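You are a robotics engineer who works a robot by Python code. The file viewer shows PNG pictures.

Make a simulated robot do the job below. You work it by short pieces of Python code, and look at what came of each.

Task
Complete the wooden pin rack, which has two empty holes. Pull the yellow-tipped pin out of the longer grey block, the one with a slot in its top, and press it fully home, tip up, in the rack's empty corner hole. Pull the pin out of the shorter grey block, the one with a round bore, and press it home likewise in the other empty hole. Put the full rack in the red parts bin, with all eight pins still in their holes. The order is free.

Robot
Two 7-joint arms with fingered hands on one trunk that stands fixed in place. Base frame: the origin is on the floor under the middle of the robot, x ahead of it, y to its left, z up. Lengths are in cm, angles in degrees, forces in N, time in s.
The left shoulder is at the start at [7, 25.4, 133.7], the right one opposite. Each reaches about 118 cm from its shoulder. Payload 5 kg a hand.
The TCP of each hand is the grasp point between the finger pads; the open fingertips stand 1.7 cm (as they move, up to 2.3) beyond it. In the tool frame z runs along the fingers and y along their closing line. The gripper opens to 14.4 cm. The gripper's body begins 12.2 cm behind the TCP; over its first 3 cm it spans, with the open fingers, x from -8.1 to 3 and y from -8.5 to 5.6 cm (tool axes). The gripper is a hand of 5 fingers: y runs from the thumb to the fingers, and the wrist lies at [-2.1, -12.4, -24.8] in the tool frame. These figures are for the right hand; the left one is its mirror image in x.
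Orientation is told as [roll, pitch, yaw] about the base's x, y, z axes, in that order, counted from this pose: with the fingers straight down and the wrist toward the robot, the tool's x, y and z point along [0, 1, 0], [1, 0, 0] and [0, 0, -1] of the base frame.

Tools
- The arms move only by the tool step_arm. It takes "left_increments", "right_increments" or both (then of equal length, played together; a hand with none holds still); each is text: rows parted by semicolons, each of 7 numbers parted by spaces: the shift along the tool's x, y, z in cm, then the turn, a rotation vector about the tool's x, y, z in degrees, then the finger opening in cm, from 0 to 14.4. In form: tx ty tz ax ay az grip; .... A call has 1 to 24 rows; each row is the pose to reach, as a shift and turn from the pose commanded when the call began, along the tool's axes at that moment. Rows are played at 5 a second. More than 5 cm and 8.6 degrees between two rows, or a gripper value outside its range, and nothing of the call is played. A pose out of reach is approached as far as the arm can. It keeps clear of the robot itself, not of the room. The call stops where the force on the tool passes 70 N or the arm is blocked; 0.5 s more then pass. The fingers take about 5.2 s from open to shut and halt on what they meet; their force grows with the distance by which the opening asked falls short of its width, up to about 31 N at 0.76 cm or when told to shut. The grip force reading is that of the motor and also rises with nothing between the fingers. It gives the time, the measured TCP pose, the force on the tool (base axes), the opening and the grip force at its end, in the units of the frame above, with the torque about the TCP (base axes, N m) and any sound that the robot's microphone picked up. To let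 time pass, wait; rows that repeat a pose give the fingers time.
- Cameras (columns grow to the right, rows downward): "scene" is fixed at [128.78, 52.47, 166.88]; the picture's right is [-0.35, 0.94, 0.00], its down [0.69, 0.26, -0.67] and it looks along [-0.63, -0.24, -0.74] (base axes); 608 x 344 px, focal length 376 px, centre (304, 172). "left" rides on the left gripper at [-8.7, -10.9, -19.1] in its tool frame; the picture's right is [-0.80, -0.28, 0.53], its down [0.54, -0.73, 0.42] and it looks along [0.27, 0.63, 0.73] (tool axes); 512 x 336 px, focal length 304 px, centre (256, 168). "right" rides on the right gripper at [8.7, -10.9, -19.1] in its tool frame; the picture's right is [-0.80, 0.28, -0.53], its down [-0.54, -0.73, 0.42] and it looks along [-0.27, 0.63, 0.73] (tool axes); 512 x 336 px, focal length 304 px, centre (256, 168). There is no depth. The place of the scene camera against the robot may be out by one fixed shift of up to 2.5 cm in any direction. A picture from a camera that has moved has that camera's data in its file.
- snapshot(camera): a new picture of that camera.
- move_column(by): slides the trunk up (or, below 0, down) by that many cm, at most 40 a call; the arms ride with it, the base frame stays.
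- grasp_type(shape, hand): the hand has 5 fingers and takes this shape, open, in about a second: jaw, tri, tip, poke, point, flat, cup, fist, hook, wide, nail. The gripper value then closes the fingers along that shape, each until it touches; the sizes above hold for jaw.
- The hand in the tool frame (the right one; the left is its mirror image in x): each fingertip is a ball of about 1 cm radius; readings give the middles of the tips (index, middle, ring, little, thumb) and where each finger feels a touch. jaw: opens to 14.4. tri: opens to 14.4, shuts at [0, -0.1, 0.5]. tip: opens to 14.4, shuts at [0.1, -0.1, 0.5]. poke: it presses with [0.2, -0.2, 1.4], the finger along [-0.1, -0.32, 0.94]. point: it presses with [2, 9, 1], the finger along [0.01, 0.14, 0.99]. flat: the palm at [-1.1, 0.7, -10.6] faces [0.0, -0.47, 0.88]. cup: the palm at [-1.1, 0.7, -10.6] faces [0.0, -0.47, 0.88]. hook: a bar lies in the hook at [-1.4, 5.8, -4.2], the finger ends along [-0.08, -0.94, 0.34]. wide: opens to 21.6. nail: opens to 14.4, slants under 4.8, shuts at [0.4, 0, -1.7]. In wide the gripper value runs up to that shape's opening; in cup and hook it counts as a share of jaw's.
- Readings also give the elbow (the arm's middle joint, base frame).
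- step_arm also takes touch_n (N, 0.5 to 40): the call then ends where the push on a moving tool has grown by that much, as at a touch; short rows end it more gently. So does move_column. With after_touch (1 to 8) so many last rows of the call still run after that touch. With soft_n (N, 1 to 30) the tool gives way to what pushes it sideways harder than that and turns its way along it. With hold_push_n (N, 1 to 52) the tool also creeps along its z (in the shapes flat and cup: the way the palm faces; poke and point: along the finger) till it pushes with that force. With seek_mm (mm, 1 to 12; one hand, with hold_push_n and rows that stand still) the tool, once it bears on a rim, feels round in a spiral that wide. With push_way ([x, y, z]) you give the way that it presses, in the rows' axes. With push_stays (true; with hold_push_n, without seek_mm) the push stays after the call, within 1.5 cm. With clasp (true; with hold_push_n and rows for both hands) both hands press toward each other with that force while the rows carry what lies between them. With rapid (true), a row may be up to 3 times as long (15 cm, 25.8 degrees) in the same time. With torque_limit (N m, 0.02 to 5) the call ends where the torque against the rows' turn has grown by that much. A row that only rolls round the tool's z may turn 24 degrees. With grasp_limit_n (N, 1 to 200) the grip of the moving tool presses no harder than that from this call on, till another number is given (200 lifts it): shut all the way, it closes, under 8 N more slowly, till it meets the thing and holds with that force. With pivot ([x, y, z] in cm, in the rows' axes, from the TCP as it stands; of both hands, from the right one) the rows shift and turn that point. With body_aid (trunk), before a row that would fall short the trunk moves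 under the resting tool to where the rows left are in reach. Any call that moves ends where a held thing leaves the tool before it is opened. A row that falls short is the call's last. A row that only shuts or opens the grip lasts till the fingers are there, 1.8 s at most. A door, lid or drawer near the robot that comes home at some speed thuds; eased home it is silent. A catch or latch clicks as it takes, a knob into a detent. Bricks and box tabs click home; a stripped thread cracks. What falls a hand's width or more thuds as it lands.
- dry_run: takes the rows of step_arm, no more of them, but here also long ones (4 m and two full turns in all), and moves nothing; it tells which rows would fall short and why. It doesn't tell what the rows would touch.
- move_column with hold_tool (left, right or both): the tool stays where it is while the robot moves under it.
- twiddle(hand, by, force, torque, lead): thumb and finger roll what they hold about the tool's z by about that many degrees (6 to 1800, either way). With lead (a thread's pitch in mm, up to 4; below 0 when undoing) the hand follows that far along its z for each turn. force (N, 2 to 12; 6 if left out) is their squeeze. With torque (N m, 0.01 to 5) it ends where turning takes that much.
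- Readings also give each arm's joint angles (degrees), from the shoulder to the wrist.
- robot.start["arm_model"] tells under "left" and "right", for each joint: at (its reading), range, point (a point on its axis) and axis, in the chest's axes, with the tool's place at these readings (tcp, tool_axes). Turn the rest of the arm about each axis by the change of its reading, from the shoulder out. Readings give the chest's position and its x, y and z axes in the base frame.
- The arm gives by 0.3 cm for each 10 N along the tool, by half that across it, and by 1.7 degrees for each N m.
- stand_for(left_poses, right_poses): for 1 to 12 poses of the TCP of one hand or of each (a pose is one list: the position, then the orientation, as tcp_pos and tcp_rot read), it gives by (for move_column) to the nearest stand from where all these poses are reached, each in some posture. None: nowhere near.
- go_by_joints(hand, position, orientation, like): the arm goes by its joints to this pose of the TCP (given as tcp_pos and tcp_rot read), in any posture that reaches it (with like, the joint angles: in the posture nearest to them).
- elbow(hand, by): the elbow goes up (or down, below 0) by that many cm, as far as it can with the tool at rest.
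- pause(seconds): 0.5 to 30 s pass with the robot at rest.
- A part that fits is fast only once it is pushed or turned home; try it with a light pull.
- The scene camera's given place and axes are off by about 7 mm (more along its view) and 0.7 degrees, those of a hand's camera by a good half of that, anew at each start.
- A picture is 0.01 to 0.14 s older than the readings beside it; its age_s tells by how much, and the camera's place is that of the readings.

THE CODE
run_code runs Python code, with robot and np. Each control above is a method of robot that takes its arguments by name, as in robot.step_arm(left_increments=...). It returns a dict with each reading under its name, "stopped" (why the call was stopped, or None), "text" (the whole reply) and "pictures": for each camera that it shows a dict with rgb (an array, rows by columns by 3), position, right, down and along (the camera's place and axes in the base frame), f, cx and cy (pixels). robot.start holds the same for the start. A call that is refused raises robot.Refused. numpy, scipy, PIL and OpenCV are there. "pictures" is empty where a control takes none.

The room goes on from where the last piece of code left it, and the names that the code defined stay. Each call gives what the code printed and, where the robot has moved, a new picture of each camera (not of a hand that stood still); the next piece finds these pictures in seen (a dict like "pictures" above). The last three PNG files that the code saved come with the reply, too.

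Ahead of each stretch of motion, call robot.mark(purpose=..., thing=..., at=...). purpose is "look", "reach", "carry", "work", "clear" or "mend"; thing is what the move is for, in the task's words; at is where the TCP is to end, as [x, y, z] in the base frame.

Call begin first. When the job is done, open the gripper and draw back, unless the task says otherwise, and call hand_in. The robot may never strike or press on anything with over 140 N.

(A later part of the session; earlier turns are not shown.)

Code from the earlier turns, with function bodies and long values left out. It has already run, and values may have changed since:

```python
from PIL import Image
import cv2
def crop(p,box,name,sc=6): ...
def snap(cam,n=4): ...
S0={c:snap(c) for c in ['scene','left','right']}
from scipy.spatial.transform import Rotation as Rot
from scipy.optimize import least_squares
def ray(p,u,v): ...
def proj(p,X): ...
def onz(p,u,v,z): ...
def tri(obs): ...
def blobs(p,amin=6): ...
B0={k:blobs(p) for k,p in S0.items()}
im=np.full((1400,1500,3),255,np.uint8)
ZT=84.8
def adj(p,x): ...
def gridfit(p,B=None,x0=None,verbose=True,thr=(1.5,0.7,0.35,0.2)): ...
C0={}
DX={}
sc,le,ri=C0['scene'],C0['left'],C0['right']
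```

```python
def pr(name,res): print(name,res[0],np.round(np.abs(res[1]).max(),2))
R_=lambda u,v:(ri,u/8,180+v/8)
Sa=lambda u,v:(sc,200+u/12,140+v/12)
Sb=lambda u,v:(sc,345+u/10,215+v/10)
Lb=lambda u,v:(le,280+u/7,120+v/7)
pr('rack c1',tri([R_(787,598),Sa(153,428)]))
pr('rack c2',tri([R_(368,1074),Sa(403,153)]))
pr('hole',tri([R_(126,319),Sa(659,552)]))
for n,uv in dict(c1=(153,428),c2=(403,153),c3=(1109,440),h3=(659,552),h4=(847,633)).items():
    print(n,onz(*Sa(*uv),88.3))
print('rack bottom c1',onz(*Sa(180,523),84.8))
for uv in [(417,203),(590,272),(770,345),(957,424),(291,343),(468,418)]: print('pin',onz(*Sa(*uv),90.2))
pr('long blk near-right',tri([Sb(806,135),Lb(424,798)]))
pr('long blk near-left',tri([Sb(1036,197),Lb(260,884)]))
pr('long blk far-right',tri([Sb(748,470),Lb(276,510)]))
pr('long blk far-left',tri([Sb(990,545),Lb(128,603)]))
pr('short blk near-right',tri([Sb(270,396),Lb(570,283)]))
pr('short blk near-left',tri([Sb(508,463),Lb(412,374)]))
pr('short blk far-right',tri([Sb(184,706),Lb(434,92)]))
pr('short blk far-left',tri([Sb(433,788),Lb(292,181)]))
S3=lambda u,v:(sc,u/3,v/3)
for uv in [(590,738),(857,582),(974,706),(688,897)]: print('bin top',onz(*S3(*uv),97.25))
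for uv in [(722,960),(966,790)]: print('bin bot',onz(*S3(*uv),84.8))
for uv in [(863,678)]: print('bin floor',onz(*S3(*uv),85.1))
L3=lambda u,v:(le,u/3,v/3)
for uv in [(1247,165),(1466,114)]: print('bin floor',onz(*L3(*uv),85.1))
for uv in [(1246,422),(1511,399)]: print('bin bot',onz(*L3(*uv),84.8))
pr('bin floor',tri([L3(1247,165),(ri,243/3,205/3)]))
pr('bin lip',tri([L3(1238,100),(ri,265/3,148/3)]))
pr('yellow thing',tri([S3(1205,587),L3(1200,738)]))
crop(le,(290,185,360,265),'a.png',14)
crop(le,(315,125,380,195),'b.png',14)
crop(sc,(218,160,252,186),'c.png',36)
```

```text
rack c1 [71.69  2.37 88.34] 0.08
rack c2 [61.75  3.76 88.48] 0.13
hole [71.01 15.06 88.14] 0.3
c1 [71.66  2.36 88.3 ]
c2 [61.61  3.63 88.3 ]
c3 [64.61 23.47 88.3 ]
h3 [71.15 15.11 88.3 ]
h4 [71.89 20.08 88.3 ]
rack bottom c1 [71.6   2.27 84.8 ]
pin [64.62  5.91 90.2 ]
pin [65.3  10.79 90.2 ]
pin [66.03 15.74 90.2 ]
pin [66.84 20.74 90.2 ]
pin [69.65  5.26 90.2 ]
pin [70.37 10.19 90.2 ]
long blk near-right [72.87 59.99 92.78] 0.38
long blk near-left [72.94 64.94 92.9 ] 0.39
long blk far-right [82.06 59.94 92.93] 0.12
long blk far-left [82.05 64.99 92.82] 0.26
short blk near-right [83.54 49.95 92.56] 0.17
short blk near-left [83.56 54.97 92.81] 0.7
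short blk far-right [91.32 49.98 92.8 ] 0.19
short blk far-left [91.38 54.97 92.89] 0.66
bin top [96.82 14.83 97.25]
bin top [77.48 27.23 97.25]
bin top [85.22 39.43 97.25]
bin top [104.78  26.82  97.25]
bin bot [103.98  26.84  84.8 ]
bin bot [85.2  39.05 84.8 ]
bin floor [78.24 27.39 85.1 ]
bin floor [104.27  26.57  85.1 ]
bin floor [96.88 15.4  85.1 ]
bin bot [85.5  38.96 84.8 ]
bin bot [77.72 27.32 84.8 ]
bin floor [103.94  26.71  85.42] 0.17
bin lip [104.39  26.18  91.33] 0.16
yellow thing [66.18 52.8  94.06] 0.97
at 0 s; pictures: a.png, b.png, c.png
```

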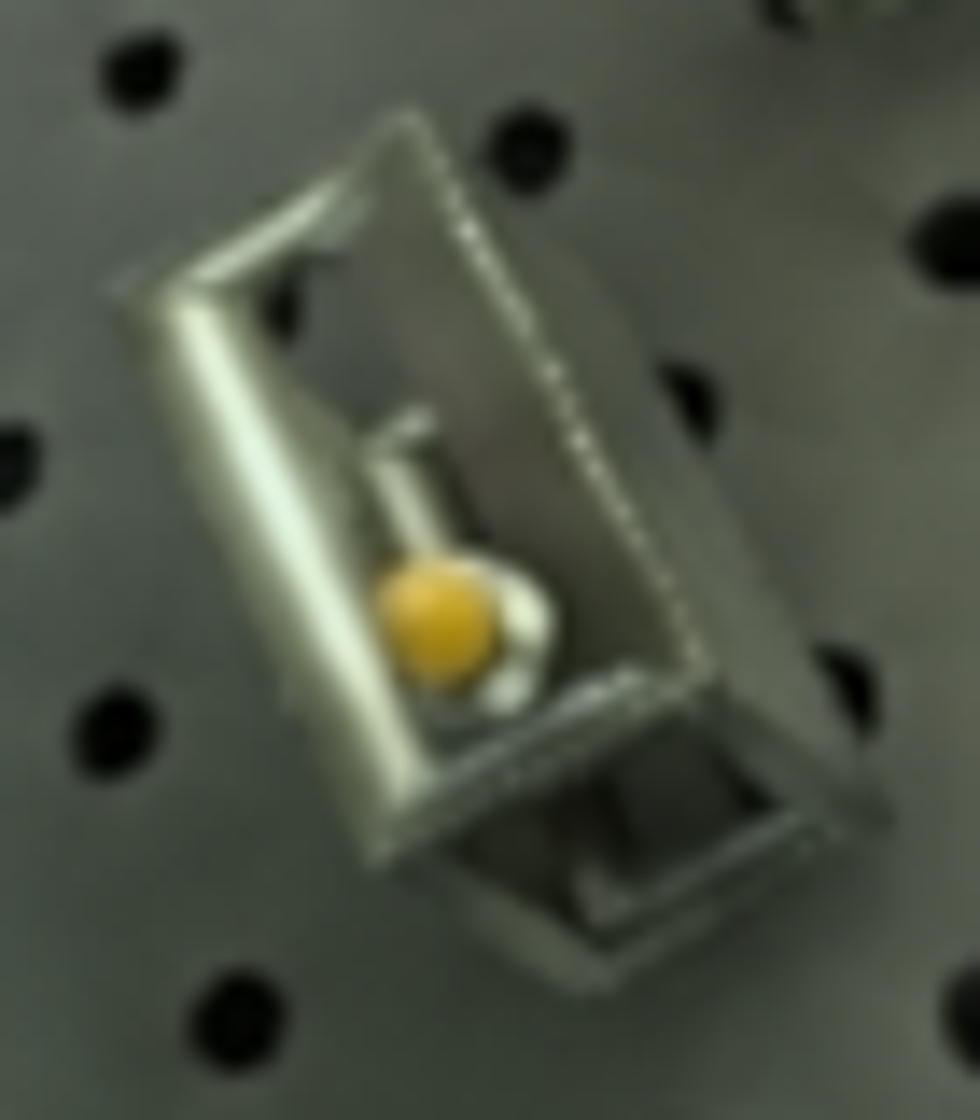

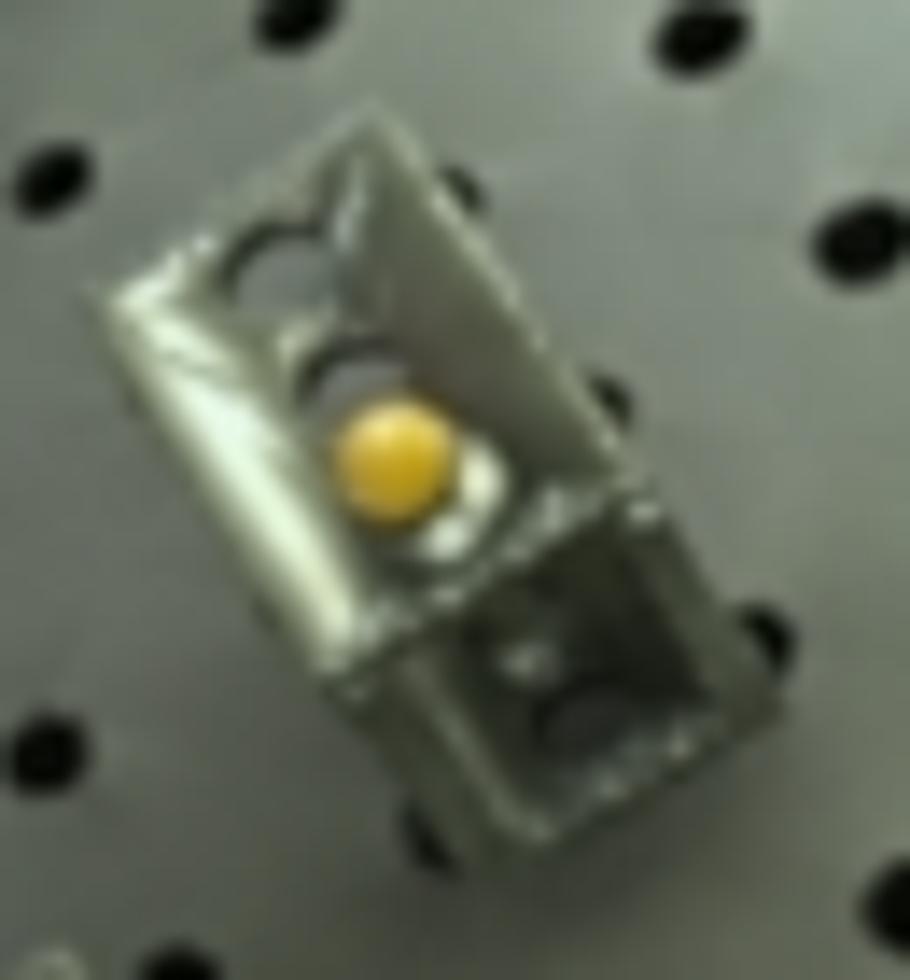

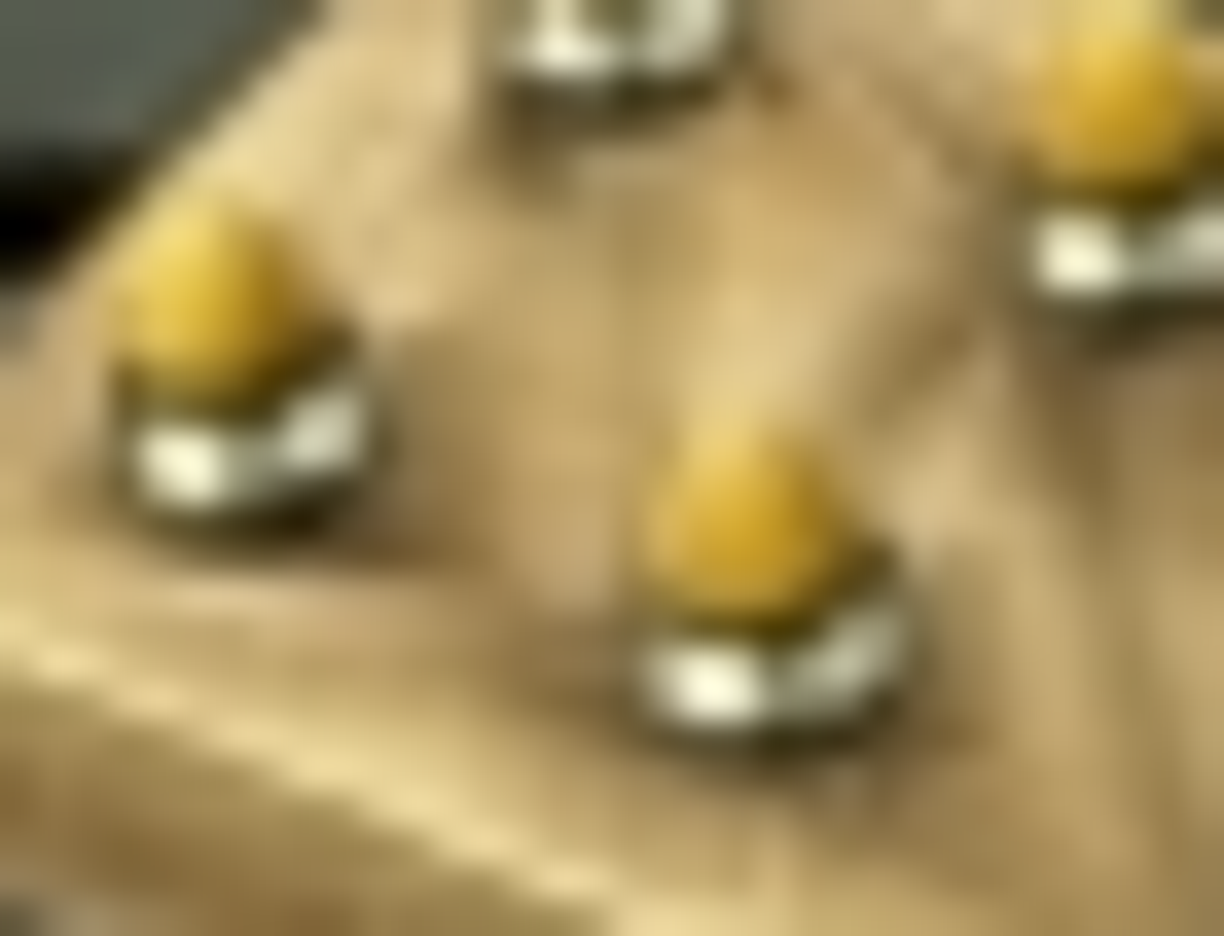

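```python
from scipy.spatial.transform import Slerp
from scipy.interpolate import PchipInterpolator
R0=np.array([[0,1,0],[1,0,0],[0,0,-1]],float).T
def Rof(rpy): return Rot.from_euler('xyz',rpy,degrees=True).as_matrix()@R0
def rpyof(R): return Rot.from_matrix(R@R0.T).as_euler('xyz',degrees=True)
last=dict(robot.start)
CMD={h:[np.array(last[h+'_tcp_pos'],float),np.array(last[h+'_tcp_rot'],float),14.4] for h in ['left','right']}
def show(r,h):
    global last
    last=dict(last);last.update(r)
    print('t',r['time_s'],'stopped',r['stopped'])
    for k in r:
        if k.startswith(h+'_') or 'sound' in k: print('  ',k,r[k])
def rowsfor(h,poses,base=None):
    p0,r0,g0=CMD[h] if base is None else base;Rc=Rof(r0);out=[]
    for p,r,g in poses:
        t=Rc.T@(np.array(p)-p0);a=Rot.from_matrix(Rc.T@Rof(r)).as_rotvec(degrees=True)
        out.append(' '.join('%.3f'%v for v in [*t,*a,g]))
    return '; '.join(out)
def path(h,wps,n=None,vmax=3.5,wmax=6.5,base=None):
    p0,r0,g0=CMD[h] if base is None else base
    Q=np.array([[*p0,*r0]]+[[*p,*r] for p,r,g in wps],float);G=[g for p,r,g in wps]
    d=np.maximum(np.maximum(np.linalg.norm(np.diff(Q[:,:3],axis=0),axis=1)/vmax,np.linalg.norm(np.diff(Q[:,3:],axis=0),axis=1)/wmax),1e-3)
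    s=np.r_[0,np.cumsum(d)];f=PchipInterpolator(s,Q)
    if n is None:n=int(min(24,max(3,np.ceil(s[-1]*1.35)+1)))
    t=(np.arange(n)+.5)/n;w=np.minimum(1,np.minimum(t,1-t)/0.25);u=np.cumsum(w)/w.sum()*s[-1]
    return [(f(x)[:3],f(x)[3:],G[min(len(G)-1,max(0,np.searchsorted(s,x-1e-9)-1))]) for x in u]
def play(h,poses,**kw):
    r=robot.step_arm(**{h+'_increments':rowsfor(h,poses)},**kw)
    if r['stopped'] or 'hold_push_n' in kw or 'soft_n' in kw:
        CMD[h]=[np.array(r[h+'_tcp_pos'],float),np.array(r[h+'_tcp_rot'],float),poses[-1][2]]
    else: CMD[h]=[np.array(poses[-1][0],float),np.array(poses[-1][1],float),poses[-1][2]]
    show(r,h);return r
def go(h,wps,n=None,vmax=3.5,wmax=6.5,**kw): return play(h,path(h,wps,n,vmax,wmax),**kw)
def dry(h,poses): print(robot.dry_run(**{h+'_increments':rowsfor(h,poses)})['text'])
dry('left',[([69.5,61.5,104],[0,0,0],14.4),([74.7,62.5,94.5],[0,0,0],2),([74.7,62.5,104],[0,0,0],2),([71.8,20,104],[0,0,-53],2),([71.8,20,90],[0,0,-53],2),([71.8,20,104],[0,0,-53],2),([85,52.5,104],[0,0,0],2),([85,52.5,94.5],[0,0,0],2),([85,52.5,104],[0,0,0],2),([71,15,104],[0,0,-53],2),([71,15,90],[0,0,-53],2),([68,13,90],[0,0,-53],2),([68,13,105],[0,0,-53],2),([91,27,105],[0,0,12],2),([91,27,90],[0,0,12],2)])
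robot.mark(purpose='reach',thing='pin in the longer grey block',at=[74.7,62.5,94.5])
r=go('left',[([69.5,61.5,104],[0,0,0],14.4)])
print(r['text'])
VIEWS=[('left',np.array(robot.start['left_tcp_pos']),np.array(robot.start['left_tcp_rot']),S0['left'],C0['left'])]
def look(h,n=4):
    p=snap(h,n);q,x=gridfit(p,thr=(1.0,0.5,0.25,0.15))
    VIEWS.append((h,np.array(last[h+'_tcp_pos']),np.array(last[h+'_tcp_rot']),p,q));return q
def scn(n=4): return adj(snap('scene',n),DX['scene'])
def cropat(p,X,half,name,sc_=16):
    u,v=proj(p,X);b=(int(u)-half,int(v)-half,int(u)+half,int(v)+half);crop(p,b,name,sc_);print(name,'origin',b[:2],'scale',sc_);return b
L1=look('left')
cropat(L1,[74.7,62.45,93.5],30,'a.png');cropat(L1,[85.05,52.47,93.5],30,'b.png')
```

```text
every row is in reach
left fingertips at the last pose, as now bent (base frame): [[98.9, 27.7, 89.7], [98.5, 30.2, 89.6], [98.1, 32.5, 90.2], [97.4, 34.6, 92.8], [82.7, 25.2, 89.8]]
t 3.3 stopped None
   left_tcp_pos [69.44, 61.52, 104.3]
   left_tcp_rot [-0.1, 0.1, 0.1]
   left_wrist_force [0.2, 0.6, -0.1]
   left_ft_torque [-0.01, -0.02, 0.0]
   left_gripper_width 14.35
   left_gripper_force 0.0
   left_shape jaw
   left_fingertips [[-0.85, 8.04, 0.51], [1.53, 8.21, 0.62], [3.85, 8.23, -0.01], [6.02, 8.05, -2.62], [-0.04, -8.32, 0.26]]
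   left_joint angles [15.8, 60.9, 4.1, 101.4, 58.9, -77.9, 8.1]
   left_elbow [16.28, 66.59, 112.96]
time_s: 3.3
left_tcp_pos: [69.44, 61.52, 104.3]
left_tcp_rot: [-0.1, 0.1, 0.1]
left_wrist_force: [0.2, 0.6, -0.1]
left_ft_torque: [-0.01, -0.02, 0.0]
left_gripper_width: 14.35
left_gripper_force: 0.0
left_shape: jaw
left_fingertips: [[-0.85, 8.04, 0.51], [1.53, 8.21, 0.62], [3.85, 8.23, -0.01], [6.02, 8.05, -2.62], [-0.04, -8.32, 0.26]]
left_joint angles: [15.8, 60.9, 4.1, 101.4, 58.9, -77.9, 8.1]
left_elbow: [16.28, 66.59, 112.96]
right_tcp_pos: [69.24, -5.82, 124.99]
right_tcp_rot: [-0.1, 0.1, 0.0]
right_wrist_force: [-0.5, -0.1, 0.0]
right_ft_torque: [0.01, 0.0, 0.04]
right_gripper_width: 14.36
right_gripper_force: 0.1
right_shape: jaw
right_fingertips: [[0.98, 8.03, 0.48], [-1.51, 8.2, 0.59], [-3.83, 8.27, -0.02], [-6.12, 8.05, -2.65], [0.02, -8.32, 0.33]]
right_joint angles: [74.7, 24.7, -49.4, 114.7, 48.8, -115.7, 62.7]
right_elbow: [49.98, -42.55, 124.32]
left joints allow a turn about the tool's z of: [170.0, -160.0]
trunk travel left (down, up): [-43.4, 50.6]
chest position: [0.83, 0.27, 133.64]
chest axes: [[1.0, 0.0, -0.0051], [0.0, 1.0, -0.0021], [0.0051, 0.0021, 1.0]]
n 66 dx [ 0.05 -0.07  0.27  0.13  0.12  0.08] rms 0.1687297774235309
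a.png origin (259, 192) scale 16
b.png origin (295, 84) scale 16
at 3 s; pictures: scene, left, a.png, b.png
```

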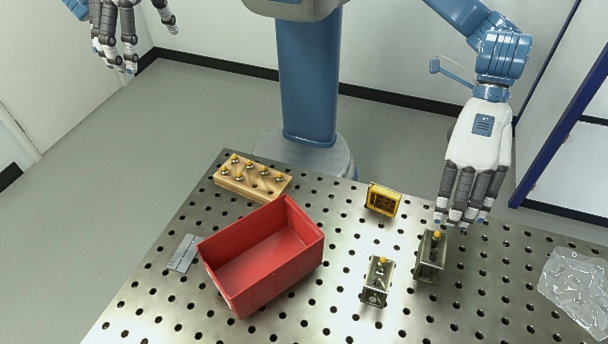

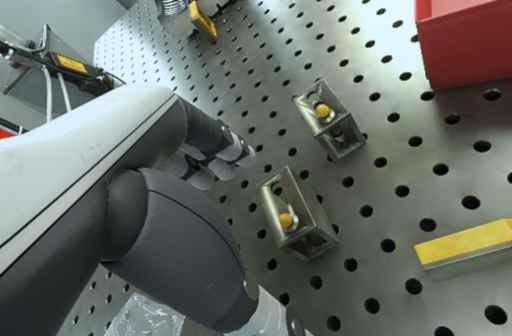

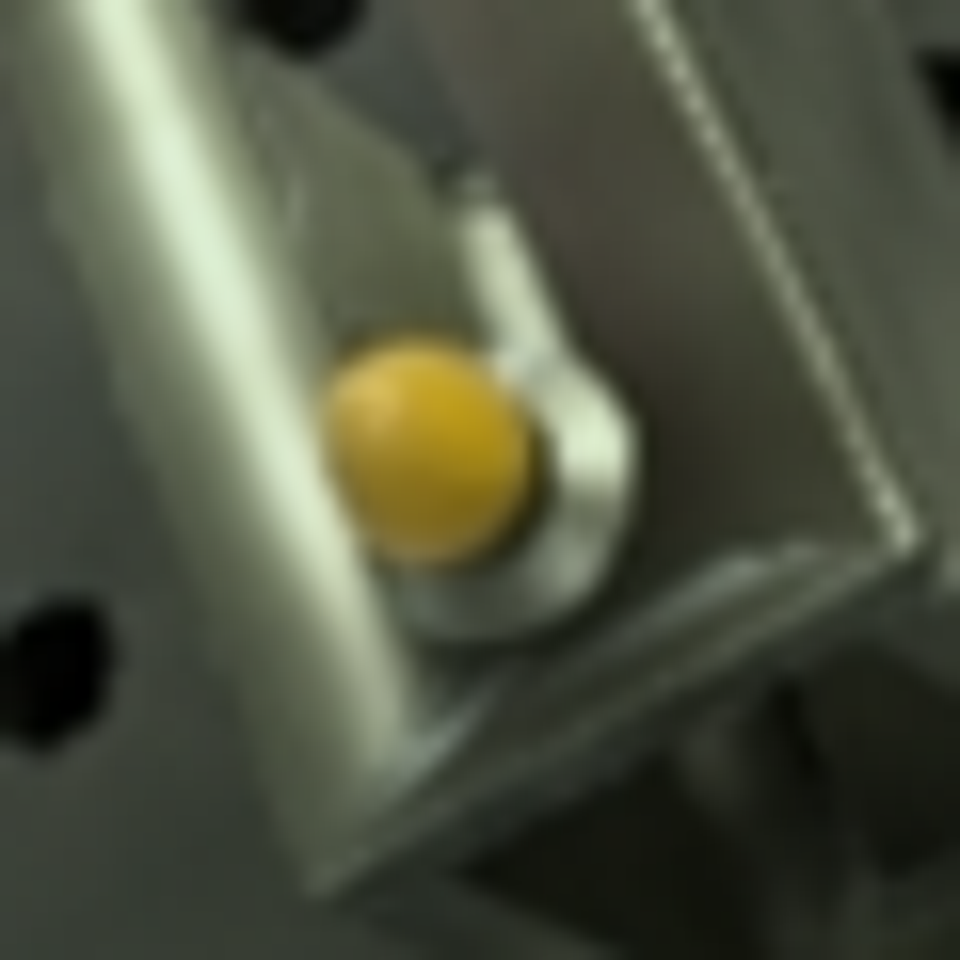

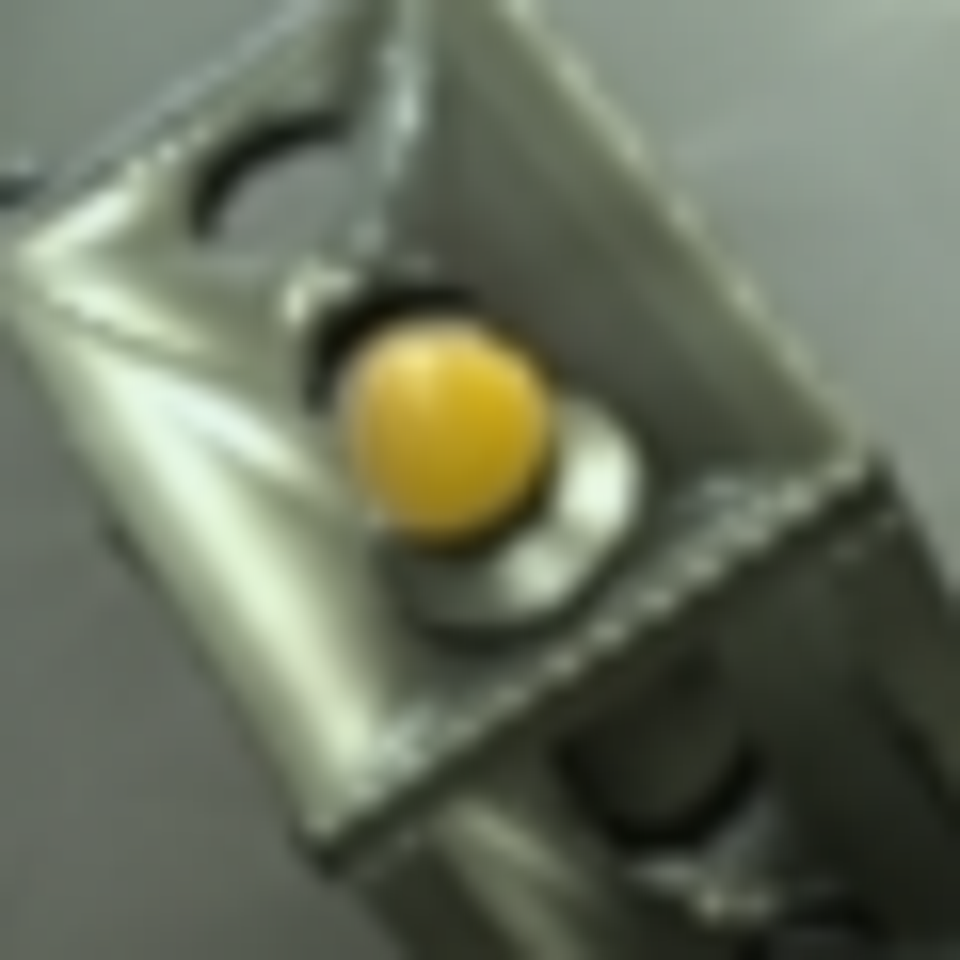

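```python
def yellow(p):
    a=p['rgb'];return (np.minimum(a[...,0],a[...,1]*1.25)-a[...,2])/(a[...,0]+20)
def ycent(p,X,half=14,t=0.45):
    u,v=proj(p,X);u0,v0=int(u)-half,int(v)-half
    y=yellow(p)[v0:v0+2*half,u0:u0+2*half].astype(np.float32)
    y=cv2.resize(y,None,fx=8,fy=8,interpolation=cv2.INTER_CUBIC)>t
    n,lab,st,ce=cv2.connectedComponentsWithStats(y.astype('uint8'))
    i=1+np.argmin(np.linalg.norm(ce[1:]-half*8,axis=1)+1e3*(st[1:,4]<200))
    return p,u0+(ce[i][0]+.5)/8,v0+(ce[i][1]+.5)/8
for X in [[74.7,62.45,94.2],[85.05,52.47,94.2]]:
    pr('yc',tri([ycent(p,X) for p in (sc,le,L1)]))
def overlay(p,X,half,sc_,circles=(),lines=()):
    u,v=proj(p,X);b=(int(u)-half,int(v)-half,int(u)+half,int(v)+half)
    im=Image.fromarray(p['rgb'].astype('uint8')).crop(b);im=np.array(im.resize((im.width*sc_,im.height*sc_),Image.BICUBIC))
    th=np.linspace(0,2*np.pi,60)
    for c,r_,col in circles:
        P=np.array(c)+r_*np.stack([np.cos(th),np.sin(th),0*th],1)
        cv2.polylines(im,[np.round((proj(p,P)-b[:2])*sc_).astype(np.int32)],True,col,1,cv2.LINE_AA)
    for P,col in lines:
        cv2.polylines(im,[np.round((proj(p,np.array(P))-b[:2])*sc_).astype(np.int32)],False,col,1,cv2.LINE_AA)
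    return im
def pinc(x,y,z): return [([x,y,z],1.1,(255,0,0)),([x,y,z+.4],1.1,(255,0,255)),([x,y,z+1.1],.8,(0,0,255)),([x,y,z+1.6],.8,(0,255,255)),([x,y,z+2.2],.35,(0,255,0))]
A=[74.75,62.47,92.85];B=[85.03,52.47,92.85]
rows=[]
for X in (A,B):
    rows.append(np.hstack([overlay(sc,np.add(X,[0,0,1]),10,27,pinc(*X)),overlay(le,np.add(X,[0,0,1]),15,18,pinc(*X)),overlay(L1,np.add(X,[0,0,1]),18,15,pinc(*X))]))
Image.fromarray(np.vstack(rows)).save('a.png')
X=[70.35,10.12,88.35]
Image.fromarray(np.hstack([overlay(sc,np.add(X,[0,0,1]),10,27,pinc(*X)),overlay(ri,np.add(X,[0,0,1]),15,18,pinc(*X))])).save('b.png')
```

```text
yc [74.74 62.48 94.16] 0.46
yc [85.08 52.48 94.07] 0.54
at 3 s; pictures: a.png, b.png
```

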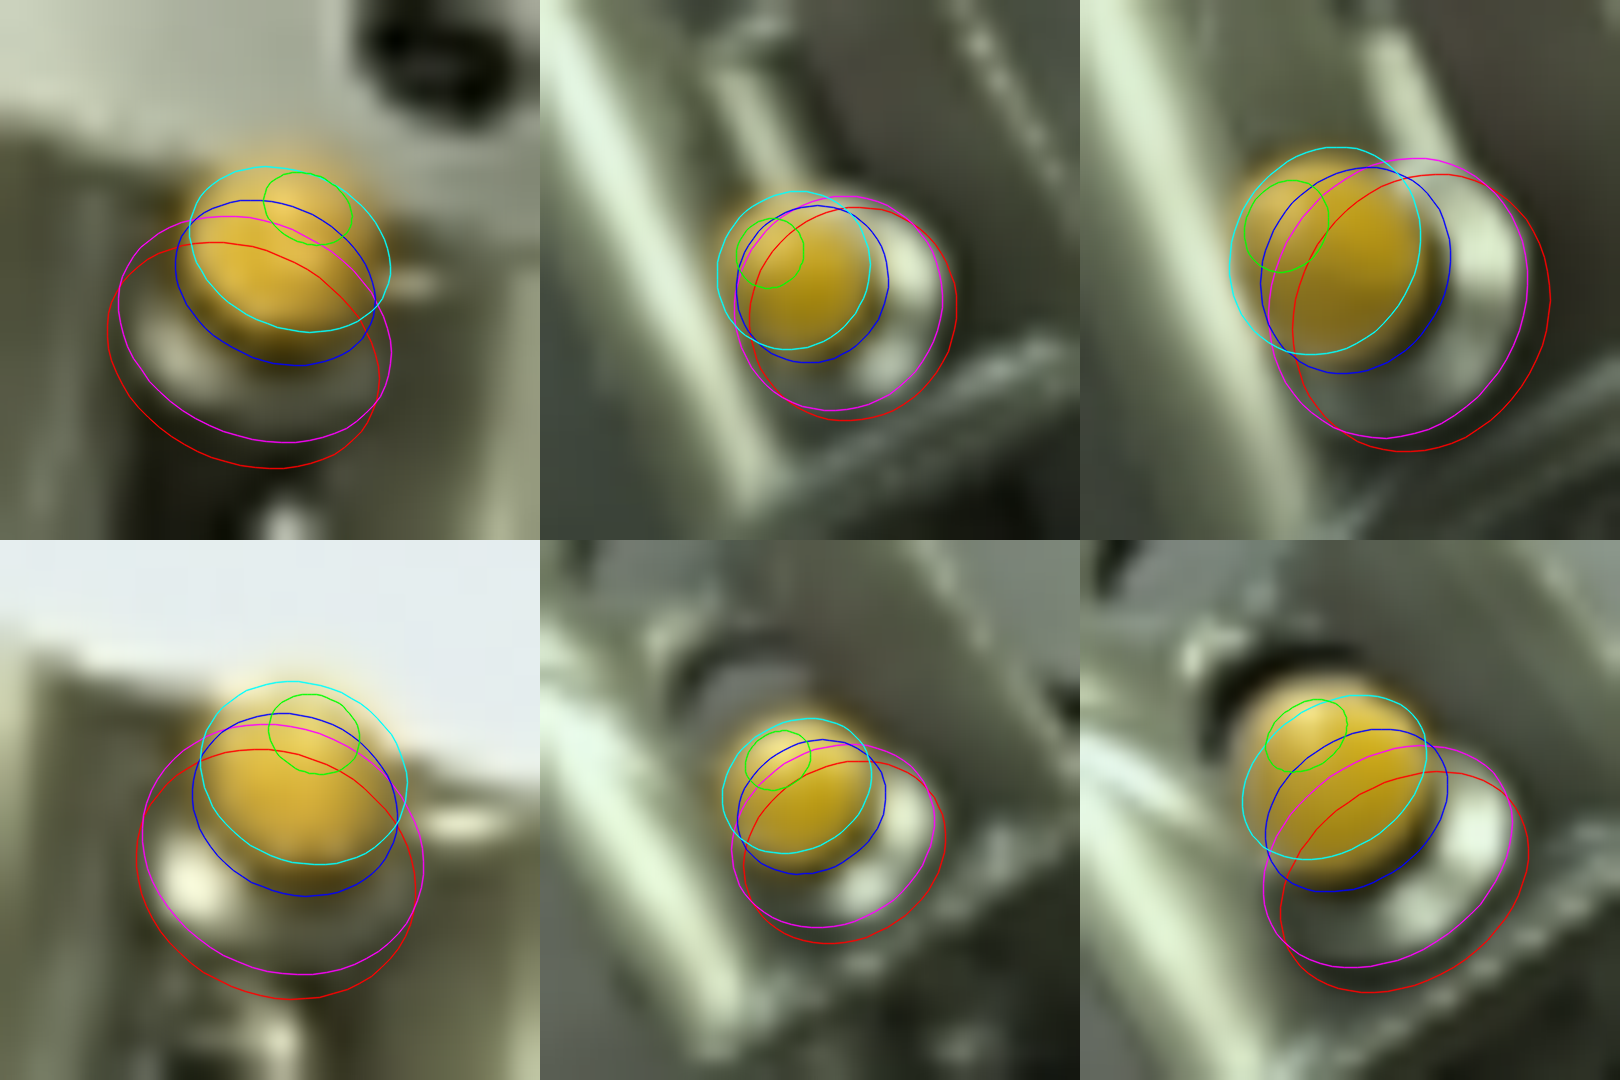

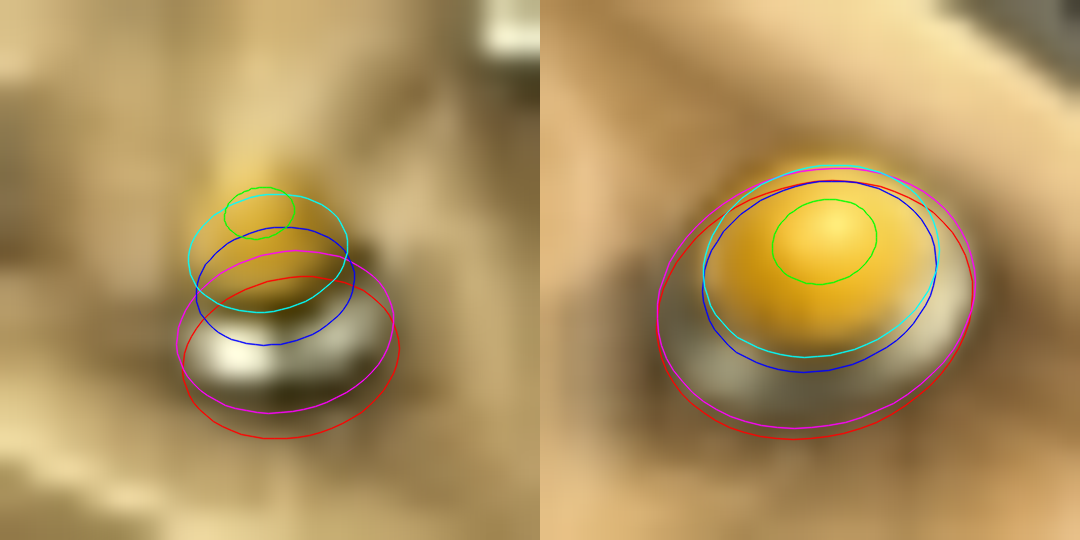

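```python
robot.mark(purpose='reach',thing='pin in the longer grey block',at=[74.5,62.2,94.5])
r=robot.grasp_type(shape='tri',hand='left');show(r,'left')
r=go('left',[([74.5,62.2,98.0],[0,0,0],3.2)],n=20)
L2=look('left');s2=scn()
cropat(L2,[74.7,62.45,96],70,'a.png',7);cropat(s2,[74.7,62.45,99],50,'b.png',10)
```

```text
t 4.2 stopped None
   left_tcp_pos [69.39, 61.55, 104.32]
   left_tcp_rot [-0.1, 0.1, 0.1]
   left_wrist_force [-0.4, -0.3, -0.7]
   left_ft_torque [0.01, 0.01, 0.04]
   left_gripper_width 14.21
   left_gripper_force 0.1
   left_shape tri
   left_fingertips [[-1.26, 8.13, 0.46], [1.31, 8.22, 0.6], [3.51, -1.06, -7.2], [5.18, -1.15, -8.0], [-0.04, -8.32, 0.26]]
   left_joint angles [15.7, 60.9, 4.2, 101.5, 58.9, -77.9, 8.2]
   left_elbow [16.28, 66.59, 112.96]
t 10.3 stopped None
   left_tcp_pos [74.48, 62.15, 98.11]
   left_tcp_rot [-0.1, -0.1, -0.2]
   left_wrist_force [0.0, 0.5, -0.9]
   left_ft_torque [0.0, 0.01, 0.03]
   left_gripper_width 3.11
   left_gripper_force 0.0
   left_shape tri
   left_fingertips [[-1.18, 2.6, 0.62], [1.28, 2.62, 0.57], [3.47, -0.91, -7.89], [5.05, -1.15, -8.71], [-0.04, -2.69, 0.38]]
   left_joint angles [21.6, 55.8, -3.2, 92.3, 54.6, -72.9, 3.8]
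   left_elbow [20.09, 64.17, 110.33]
n 50 dx [0.09 0.03 0.29 0.09 0.04 0.08] rms 0.20768661752184064
a.png origin (199, 169) scale 7
b.png origin (392, 172) scale 10
at 10 s; pictures: scene, left, a.png, b.png
```

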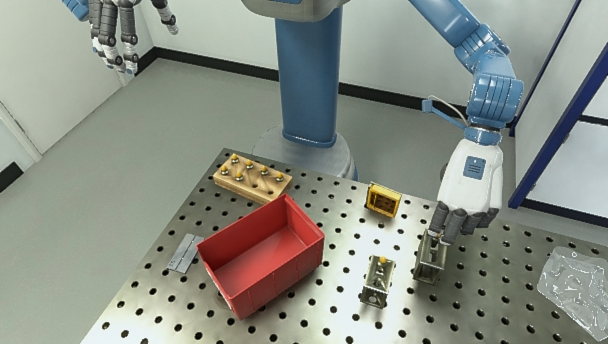

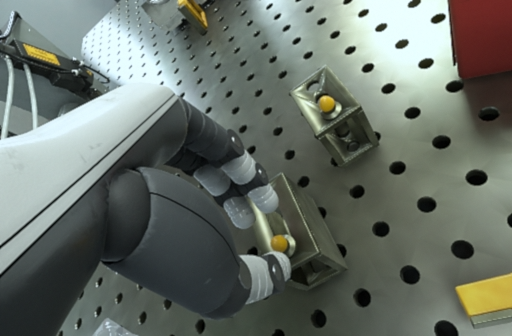

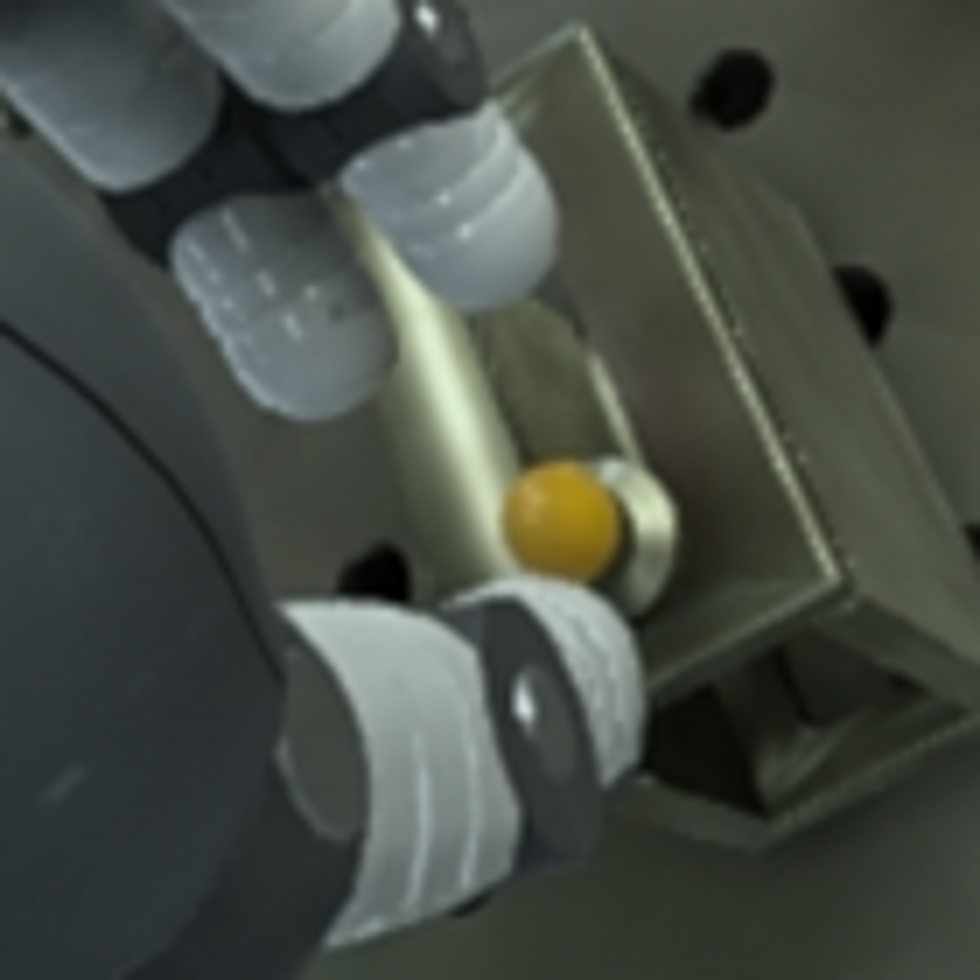

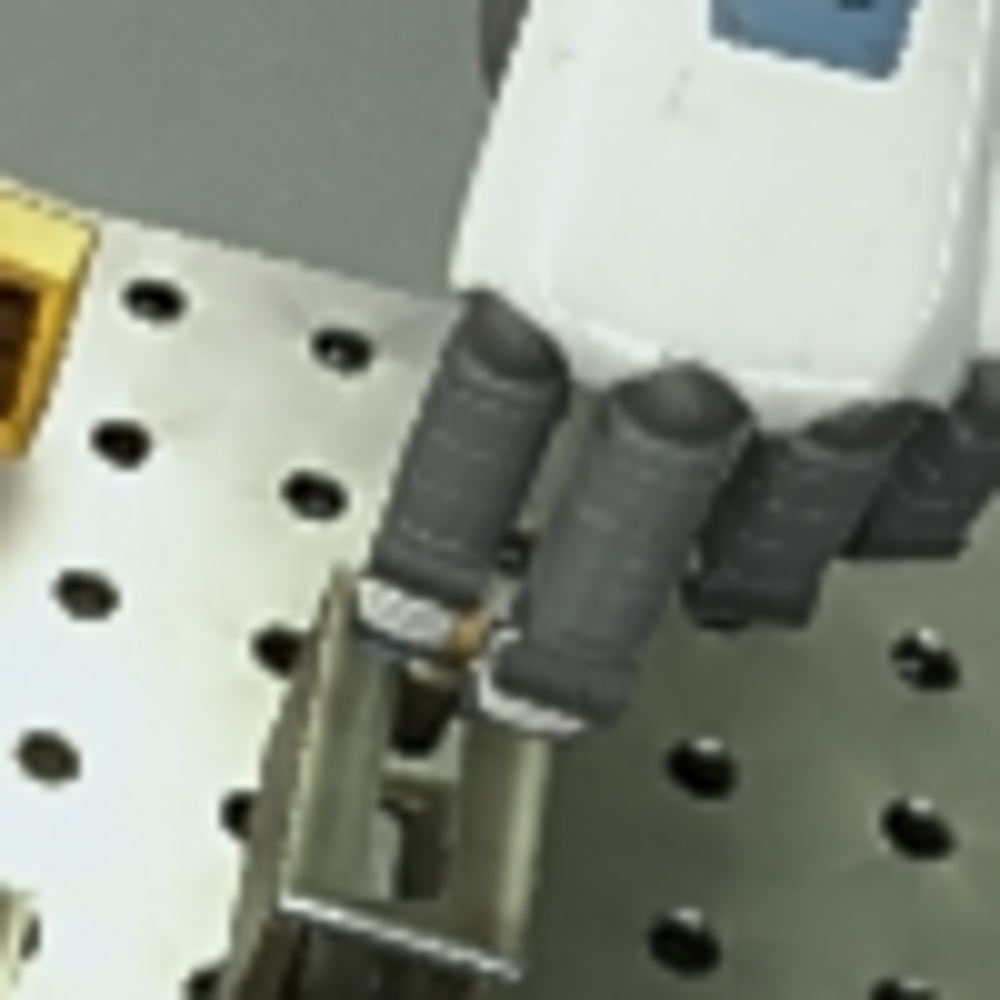

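```python
def tips(h,r=None):
    r=r or last
    return np.array(r[h+'_tcp_pos'])+np.array(r[h+'_fingertips'])@Rof(r[h+'_tcp_rot']).T
def sph(p,c,r_=1.0,col=(255,0,0)):
    d=np.array(c)-p['position'];d/=np.linalg.norm(d);a=np.cross(d,[0,0,1]);a/=np.linalg.norm(a);b=np.cross(d,a)
    th=np.linspace(0,2*np.pi,60)[:,None];return (np.array(c)+r_*(np.cos(th)*a+np.sin(th)*b),col)
T=tips('left');print(T)
for X in [[74.7,62.45,94.2],[85.05,52.47,94.2]]:
    pr('yc',tri([ycent(p,X) for p in (sc,le,L1,L2)]))
Image.fromarray(overlay(L2,[74.7,62.45,96],60,9,pinc(*A),[sph(L2,T[i]) for i in (0,1,4)])).save('a.png')
Image.fromarray(np.hstack([overlay(L2,np.add(B,[0,0,1]),22,18,pinc(*B)),overlay(L2,np.add(B,[0,0,1]),22,18)])).save('b.png')
```

```text
[[ 77.08  60.96  97.5 ]
 [ 77.11  63.42  97.54]
 [ 73.57  65.64 105.99]
 [ 73.33  67.22 106.81]
 [ 71.79  62.12  97.73]]
yc [74.76 62.47 94.18] 0.62
yc [85.09 52.47 94.11] 0.66
at 10 s; pictures: a.png, b.png
```

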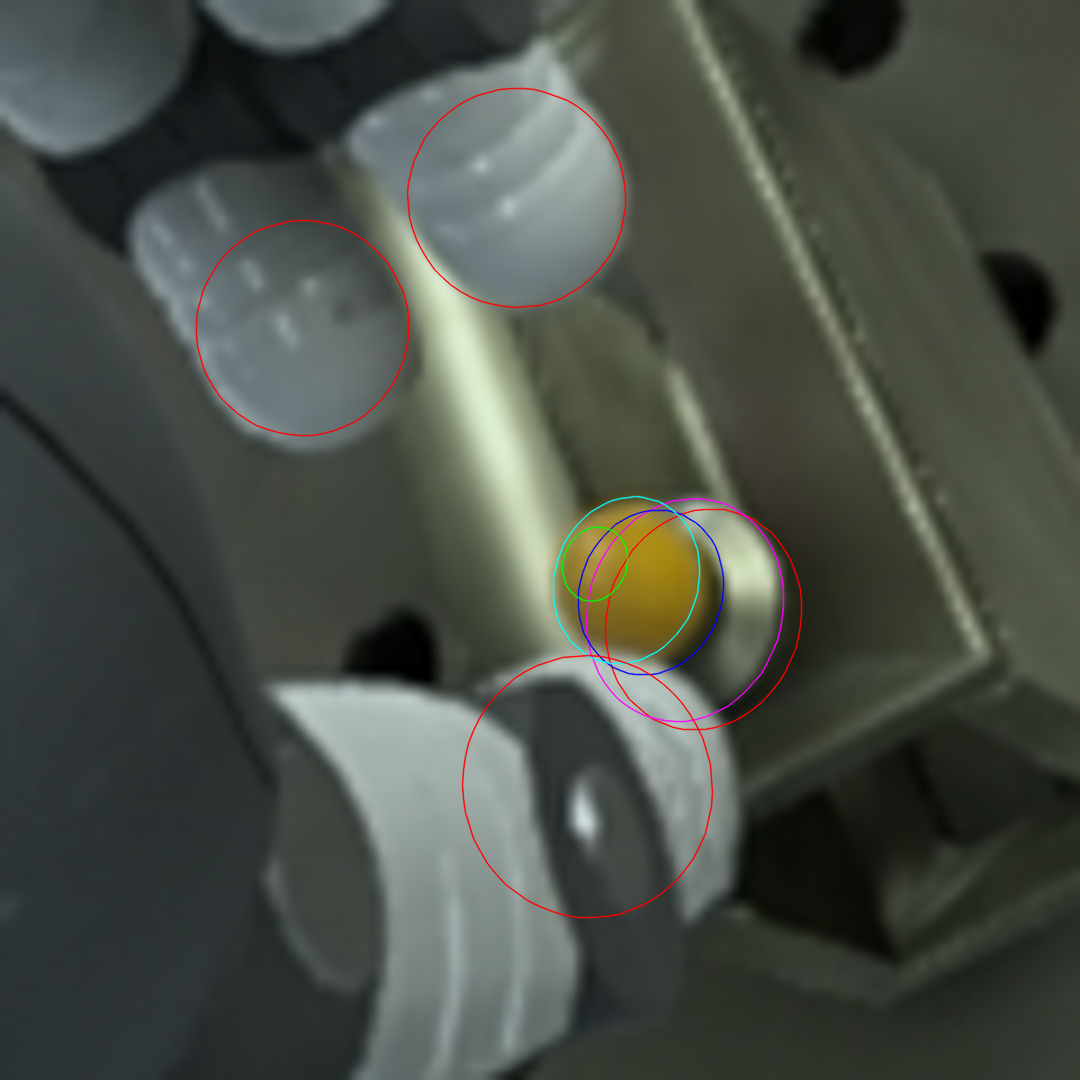

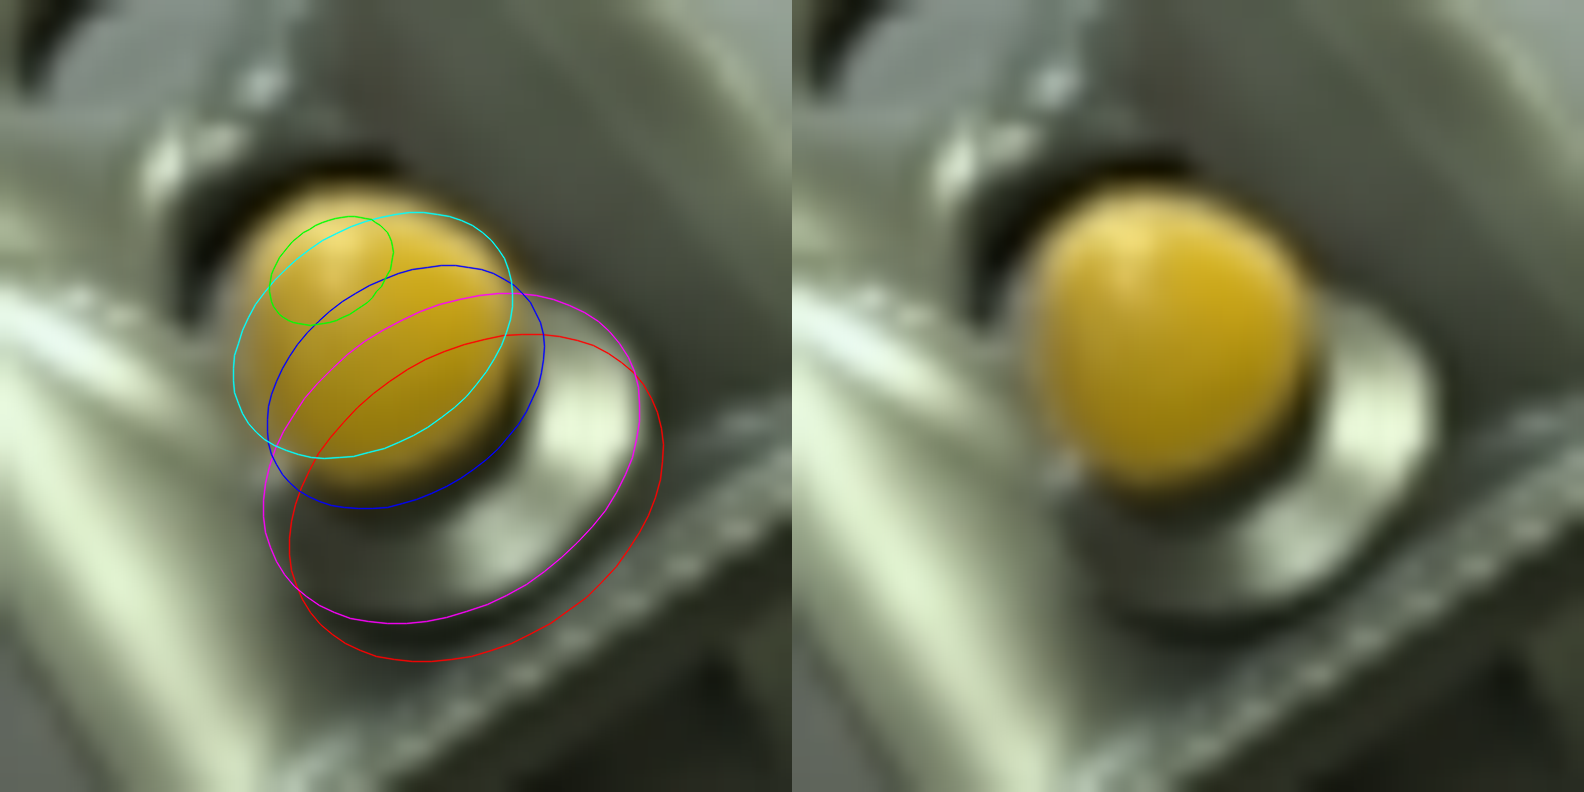

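```python
robot.mark(purpose='reach',thing='pin in the longer grey block',at=[74.5,62.45,94.5])
r=go('left',[([74.48,62.46,96.0],[0,-2.5,0],2.6),([74.48,62.46,94.35],[0,-2.5,0],2.6)],n=14,touch_n=2.5)
L3=look('left');T=tips('left');print(T)
Image.fromarray(overlay(L3,[74.7,62.45,94],60,9,pinc(*A),[sph(L3,T[i]) for i in (0,1,4)])).save('a.png')
```

```text
t 14.0 stopped stopped in row 14 (left hand): the force on the tool changed by as much as was asked; the commanded pose now lies on the row's line, as far along as the tool got
   left_tcp_pos [74.28, 62.42, 94.76]
   left_tcp_rot [0.0, -2.5, -0.2]
   left_wrist_force [0.5, 0.4, 1.6]
   left_ft_torque [0.0, -0.03, -0.03]
   left_gripper_width 2.77
   left_gripper_force 0.1
   left_shape tri
   left_fingertips [[-1.17, 2.27, 0.59], [1.26, 2.31, 0.54], [3.47, -1.06, -7.8], [5.19, -1.14, -8.67], [-0.02, -2.42, 0.4]]
   left_touch [[-1.83, 2.33, 1.72], None, None, None, None]
   left_joint angles [16.9, 54.8, -1.5, 92.3, 53.6, -67.3, 2.8]
   left_elbow [18.02, 63.55, 108.79]
n 40 dx [0.01 0.08 0.4  0.04 0.09 0.07] rms 0.2071594319879211
[[ 76.57  61.24  94.27]
 [ 76.62  63.67  94.32]
 [ 72.89  65.89 102.51]
 [ 72.78  67.62 103.37]
 [ 71.88  62.41  94.25]]
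at 14 s; pictures: scene, left, a.png
```

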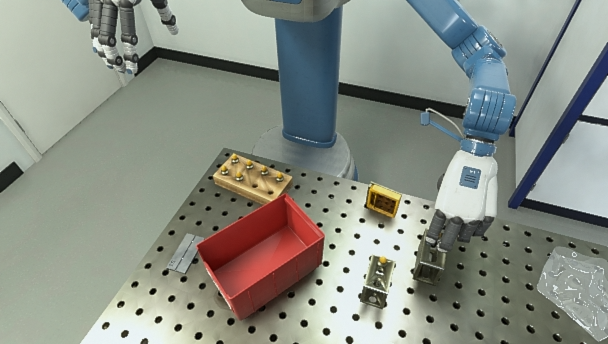

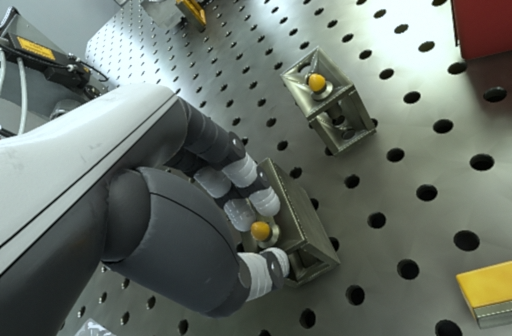

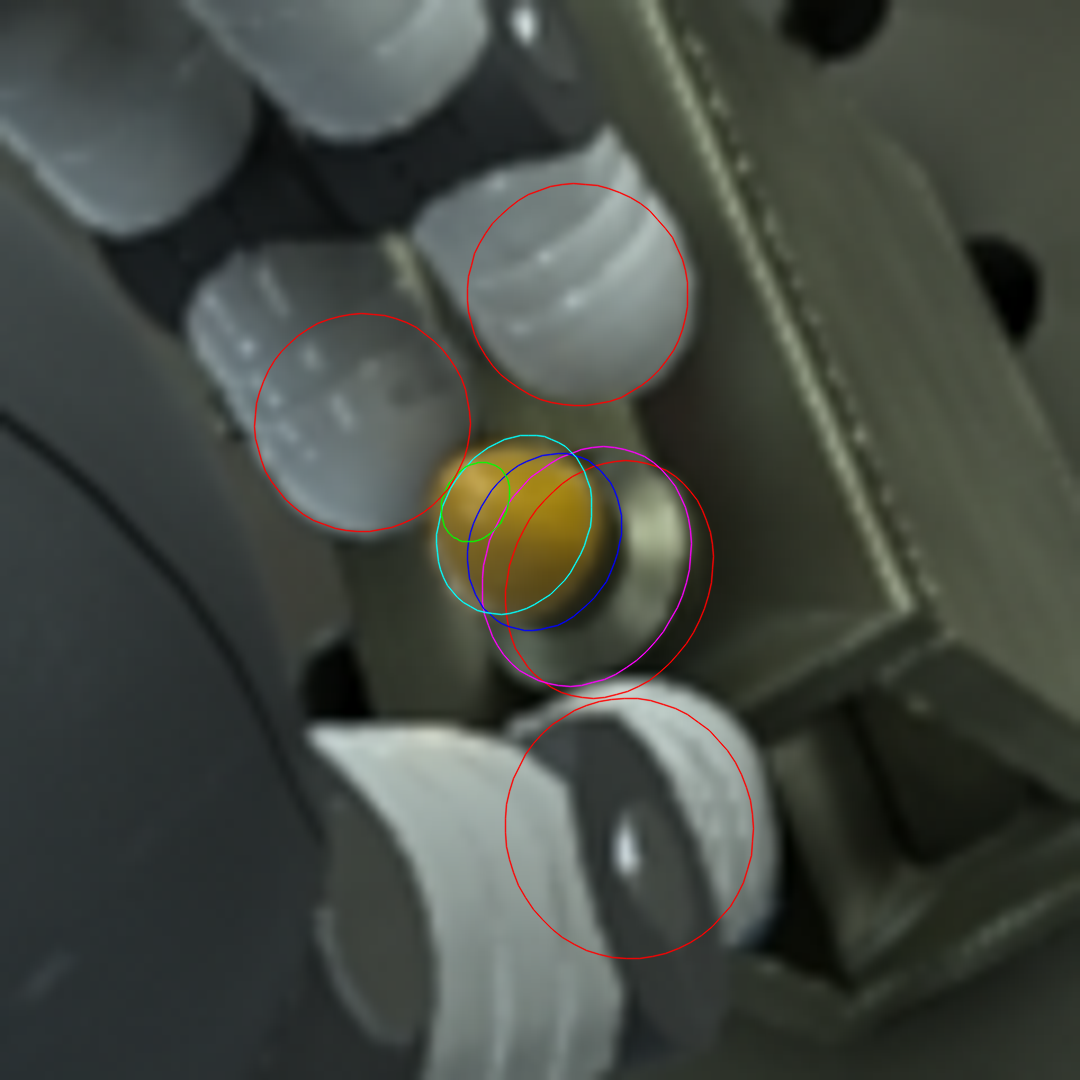

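```python
robot.mark(purpose='reach',thing='pin in the longer grey block',at=[74.5,62.45,94.76])
p=CMD['left'][0]+[0.2,0.02,0.0];rr=CMD['left'][1]
r=play('left',[(p,rr,2.0),(p,rr,0),(p,rr,0),(p,rr,0),(p,rr,0)],grasp_limit_n=22)
L4=look('left');T=tips('left');print(T)
Image.fromarray(overlay(L4,[74.7,62.45,94],60,9,pinc(*A),[sph(L4,T[i]) for i in (0,1,4)])).save('a.png')
```

```text
t 16.2 stopped None
   left_tcp_pos [74.61, 62.42, 94.82]
   left_tcp_rot [0.2, -2.4, -0.1]
   left_wrist_force [-1.6, 0.7, 4.7]
   left_mean force [-1.23, 0.05, 3.98]
   left_ft_torque [0.08, 0.0, 0.0]
   left_gripper_width 0.42
   left_gripper_force 22.1
   left_shape tri
   left_fingertips [[-1.31, 0.86, 0.56], [1.31, 1.3, 0.68], [3.49, -0.89, -8.95], [5.21, -0.86, -9.78], [-0.07, -1.33, 0.23]]
   left_touch [[-0.74, 0.47, 0.36], [0.85, 0.83, 1.49], None, None, [0.11, -0.64, 0.75]]
   left_joint angles [17.5, 54.6, -1.8, 91.9, 53.4, -67.4, 2.6]
   left_elbow [18.64, 63.48, 108.8]
n 42 dx [-0.02 -0.07  0.23  0.08  0.21  0.13] rms 0.20975467529934494
[[ 75.49  61.11  94.29]
 [ 75.94  63.73  94.2 ]
 [ 73.35  65.88 103.74]
 [ 73.35  67.6  104.57]
 [ 73.29  62.35  94.53]]
at 16 s; pictures: scene, left, a.png
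```

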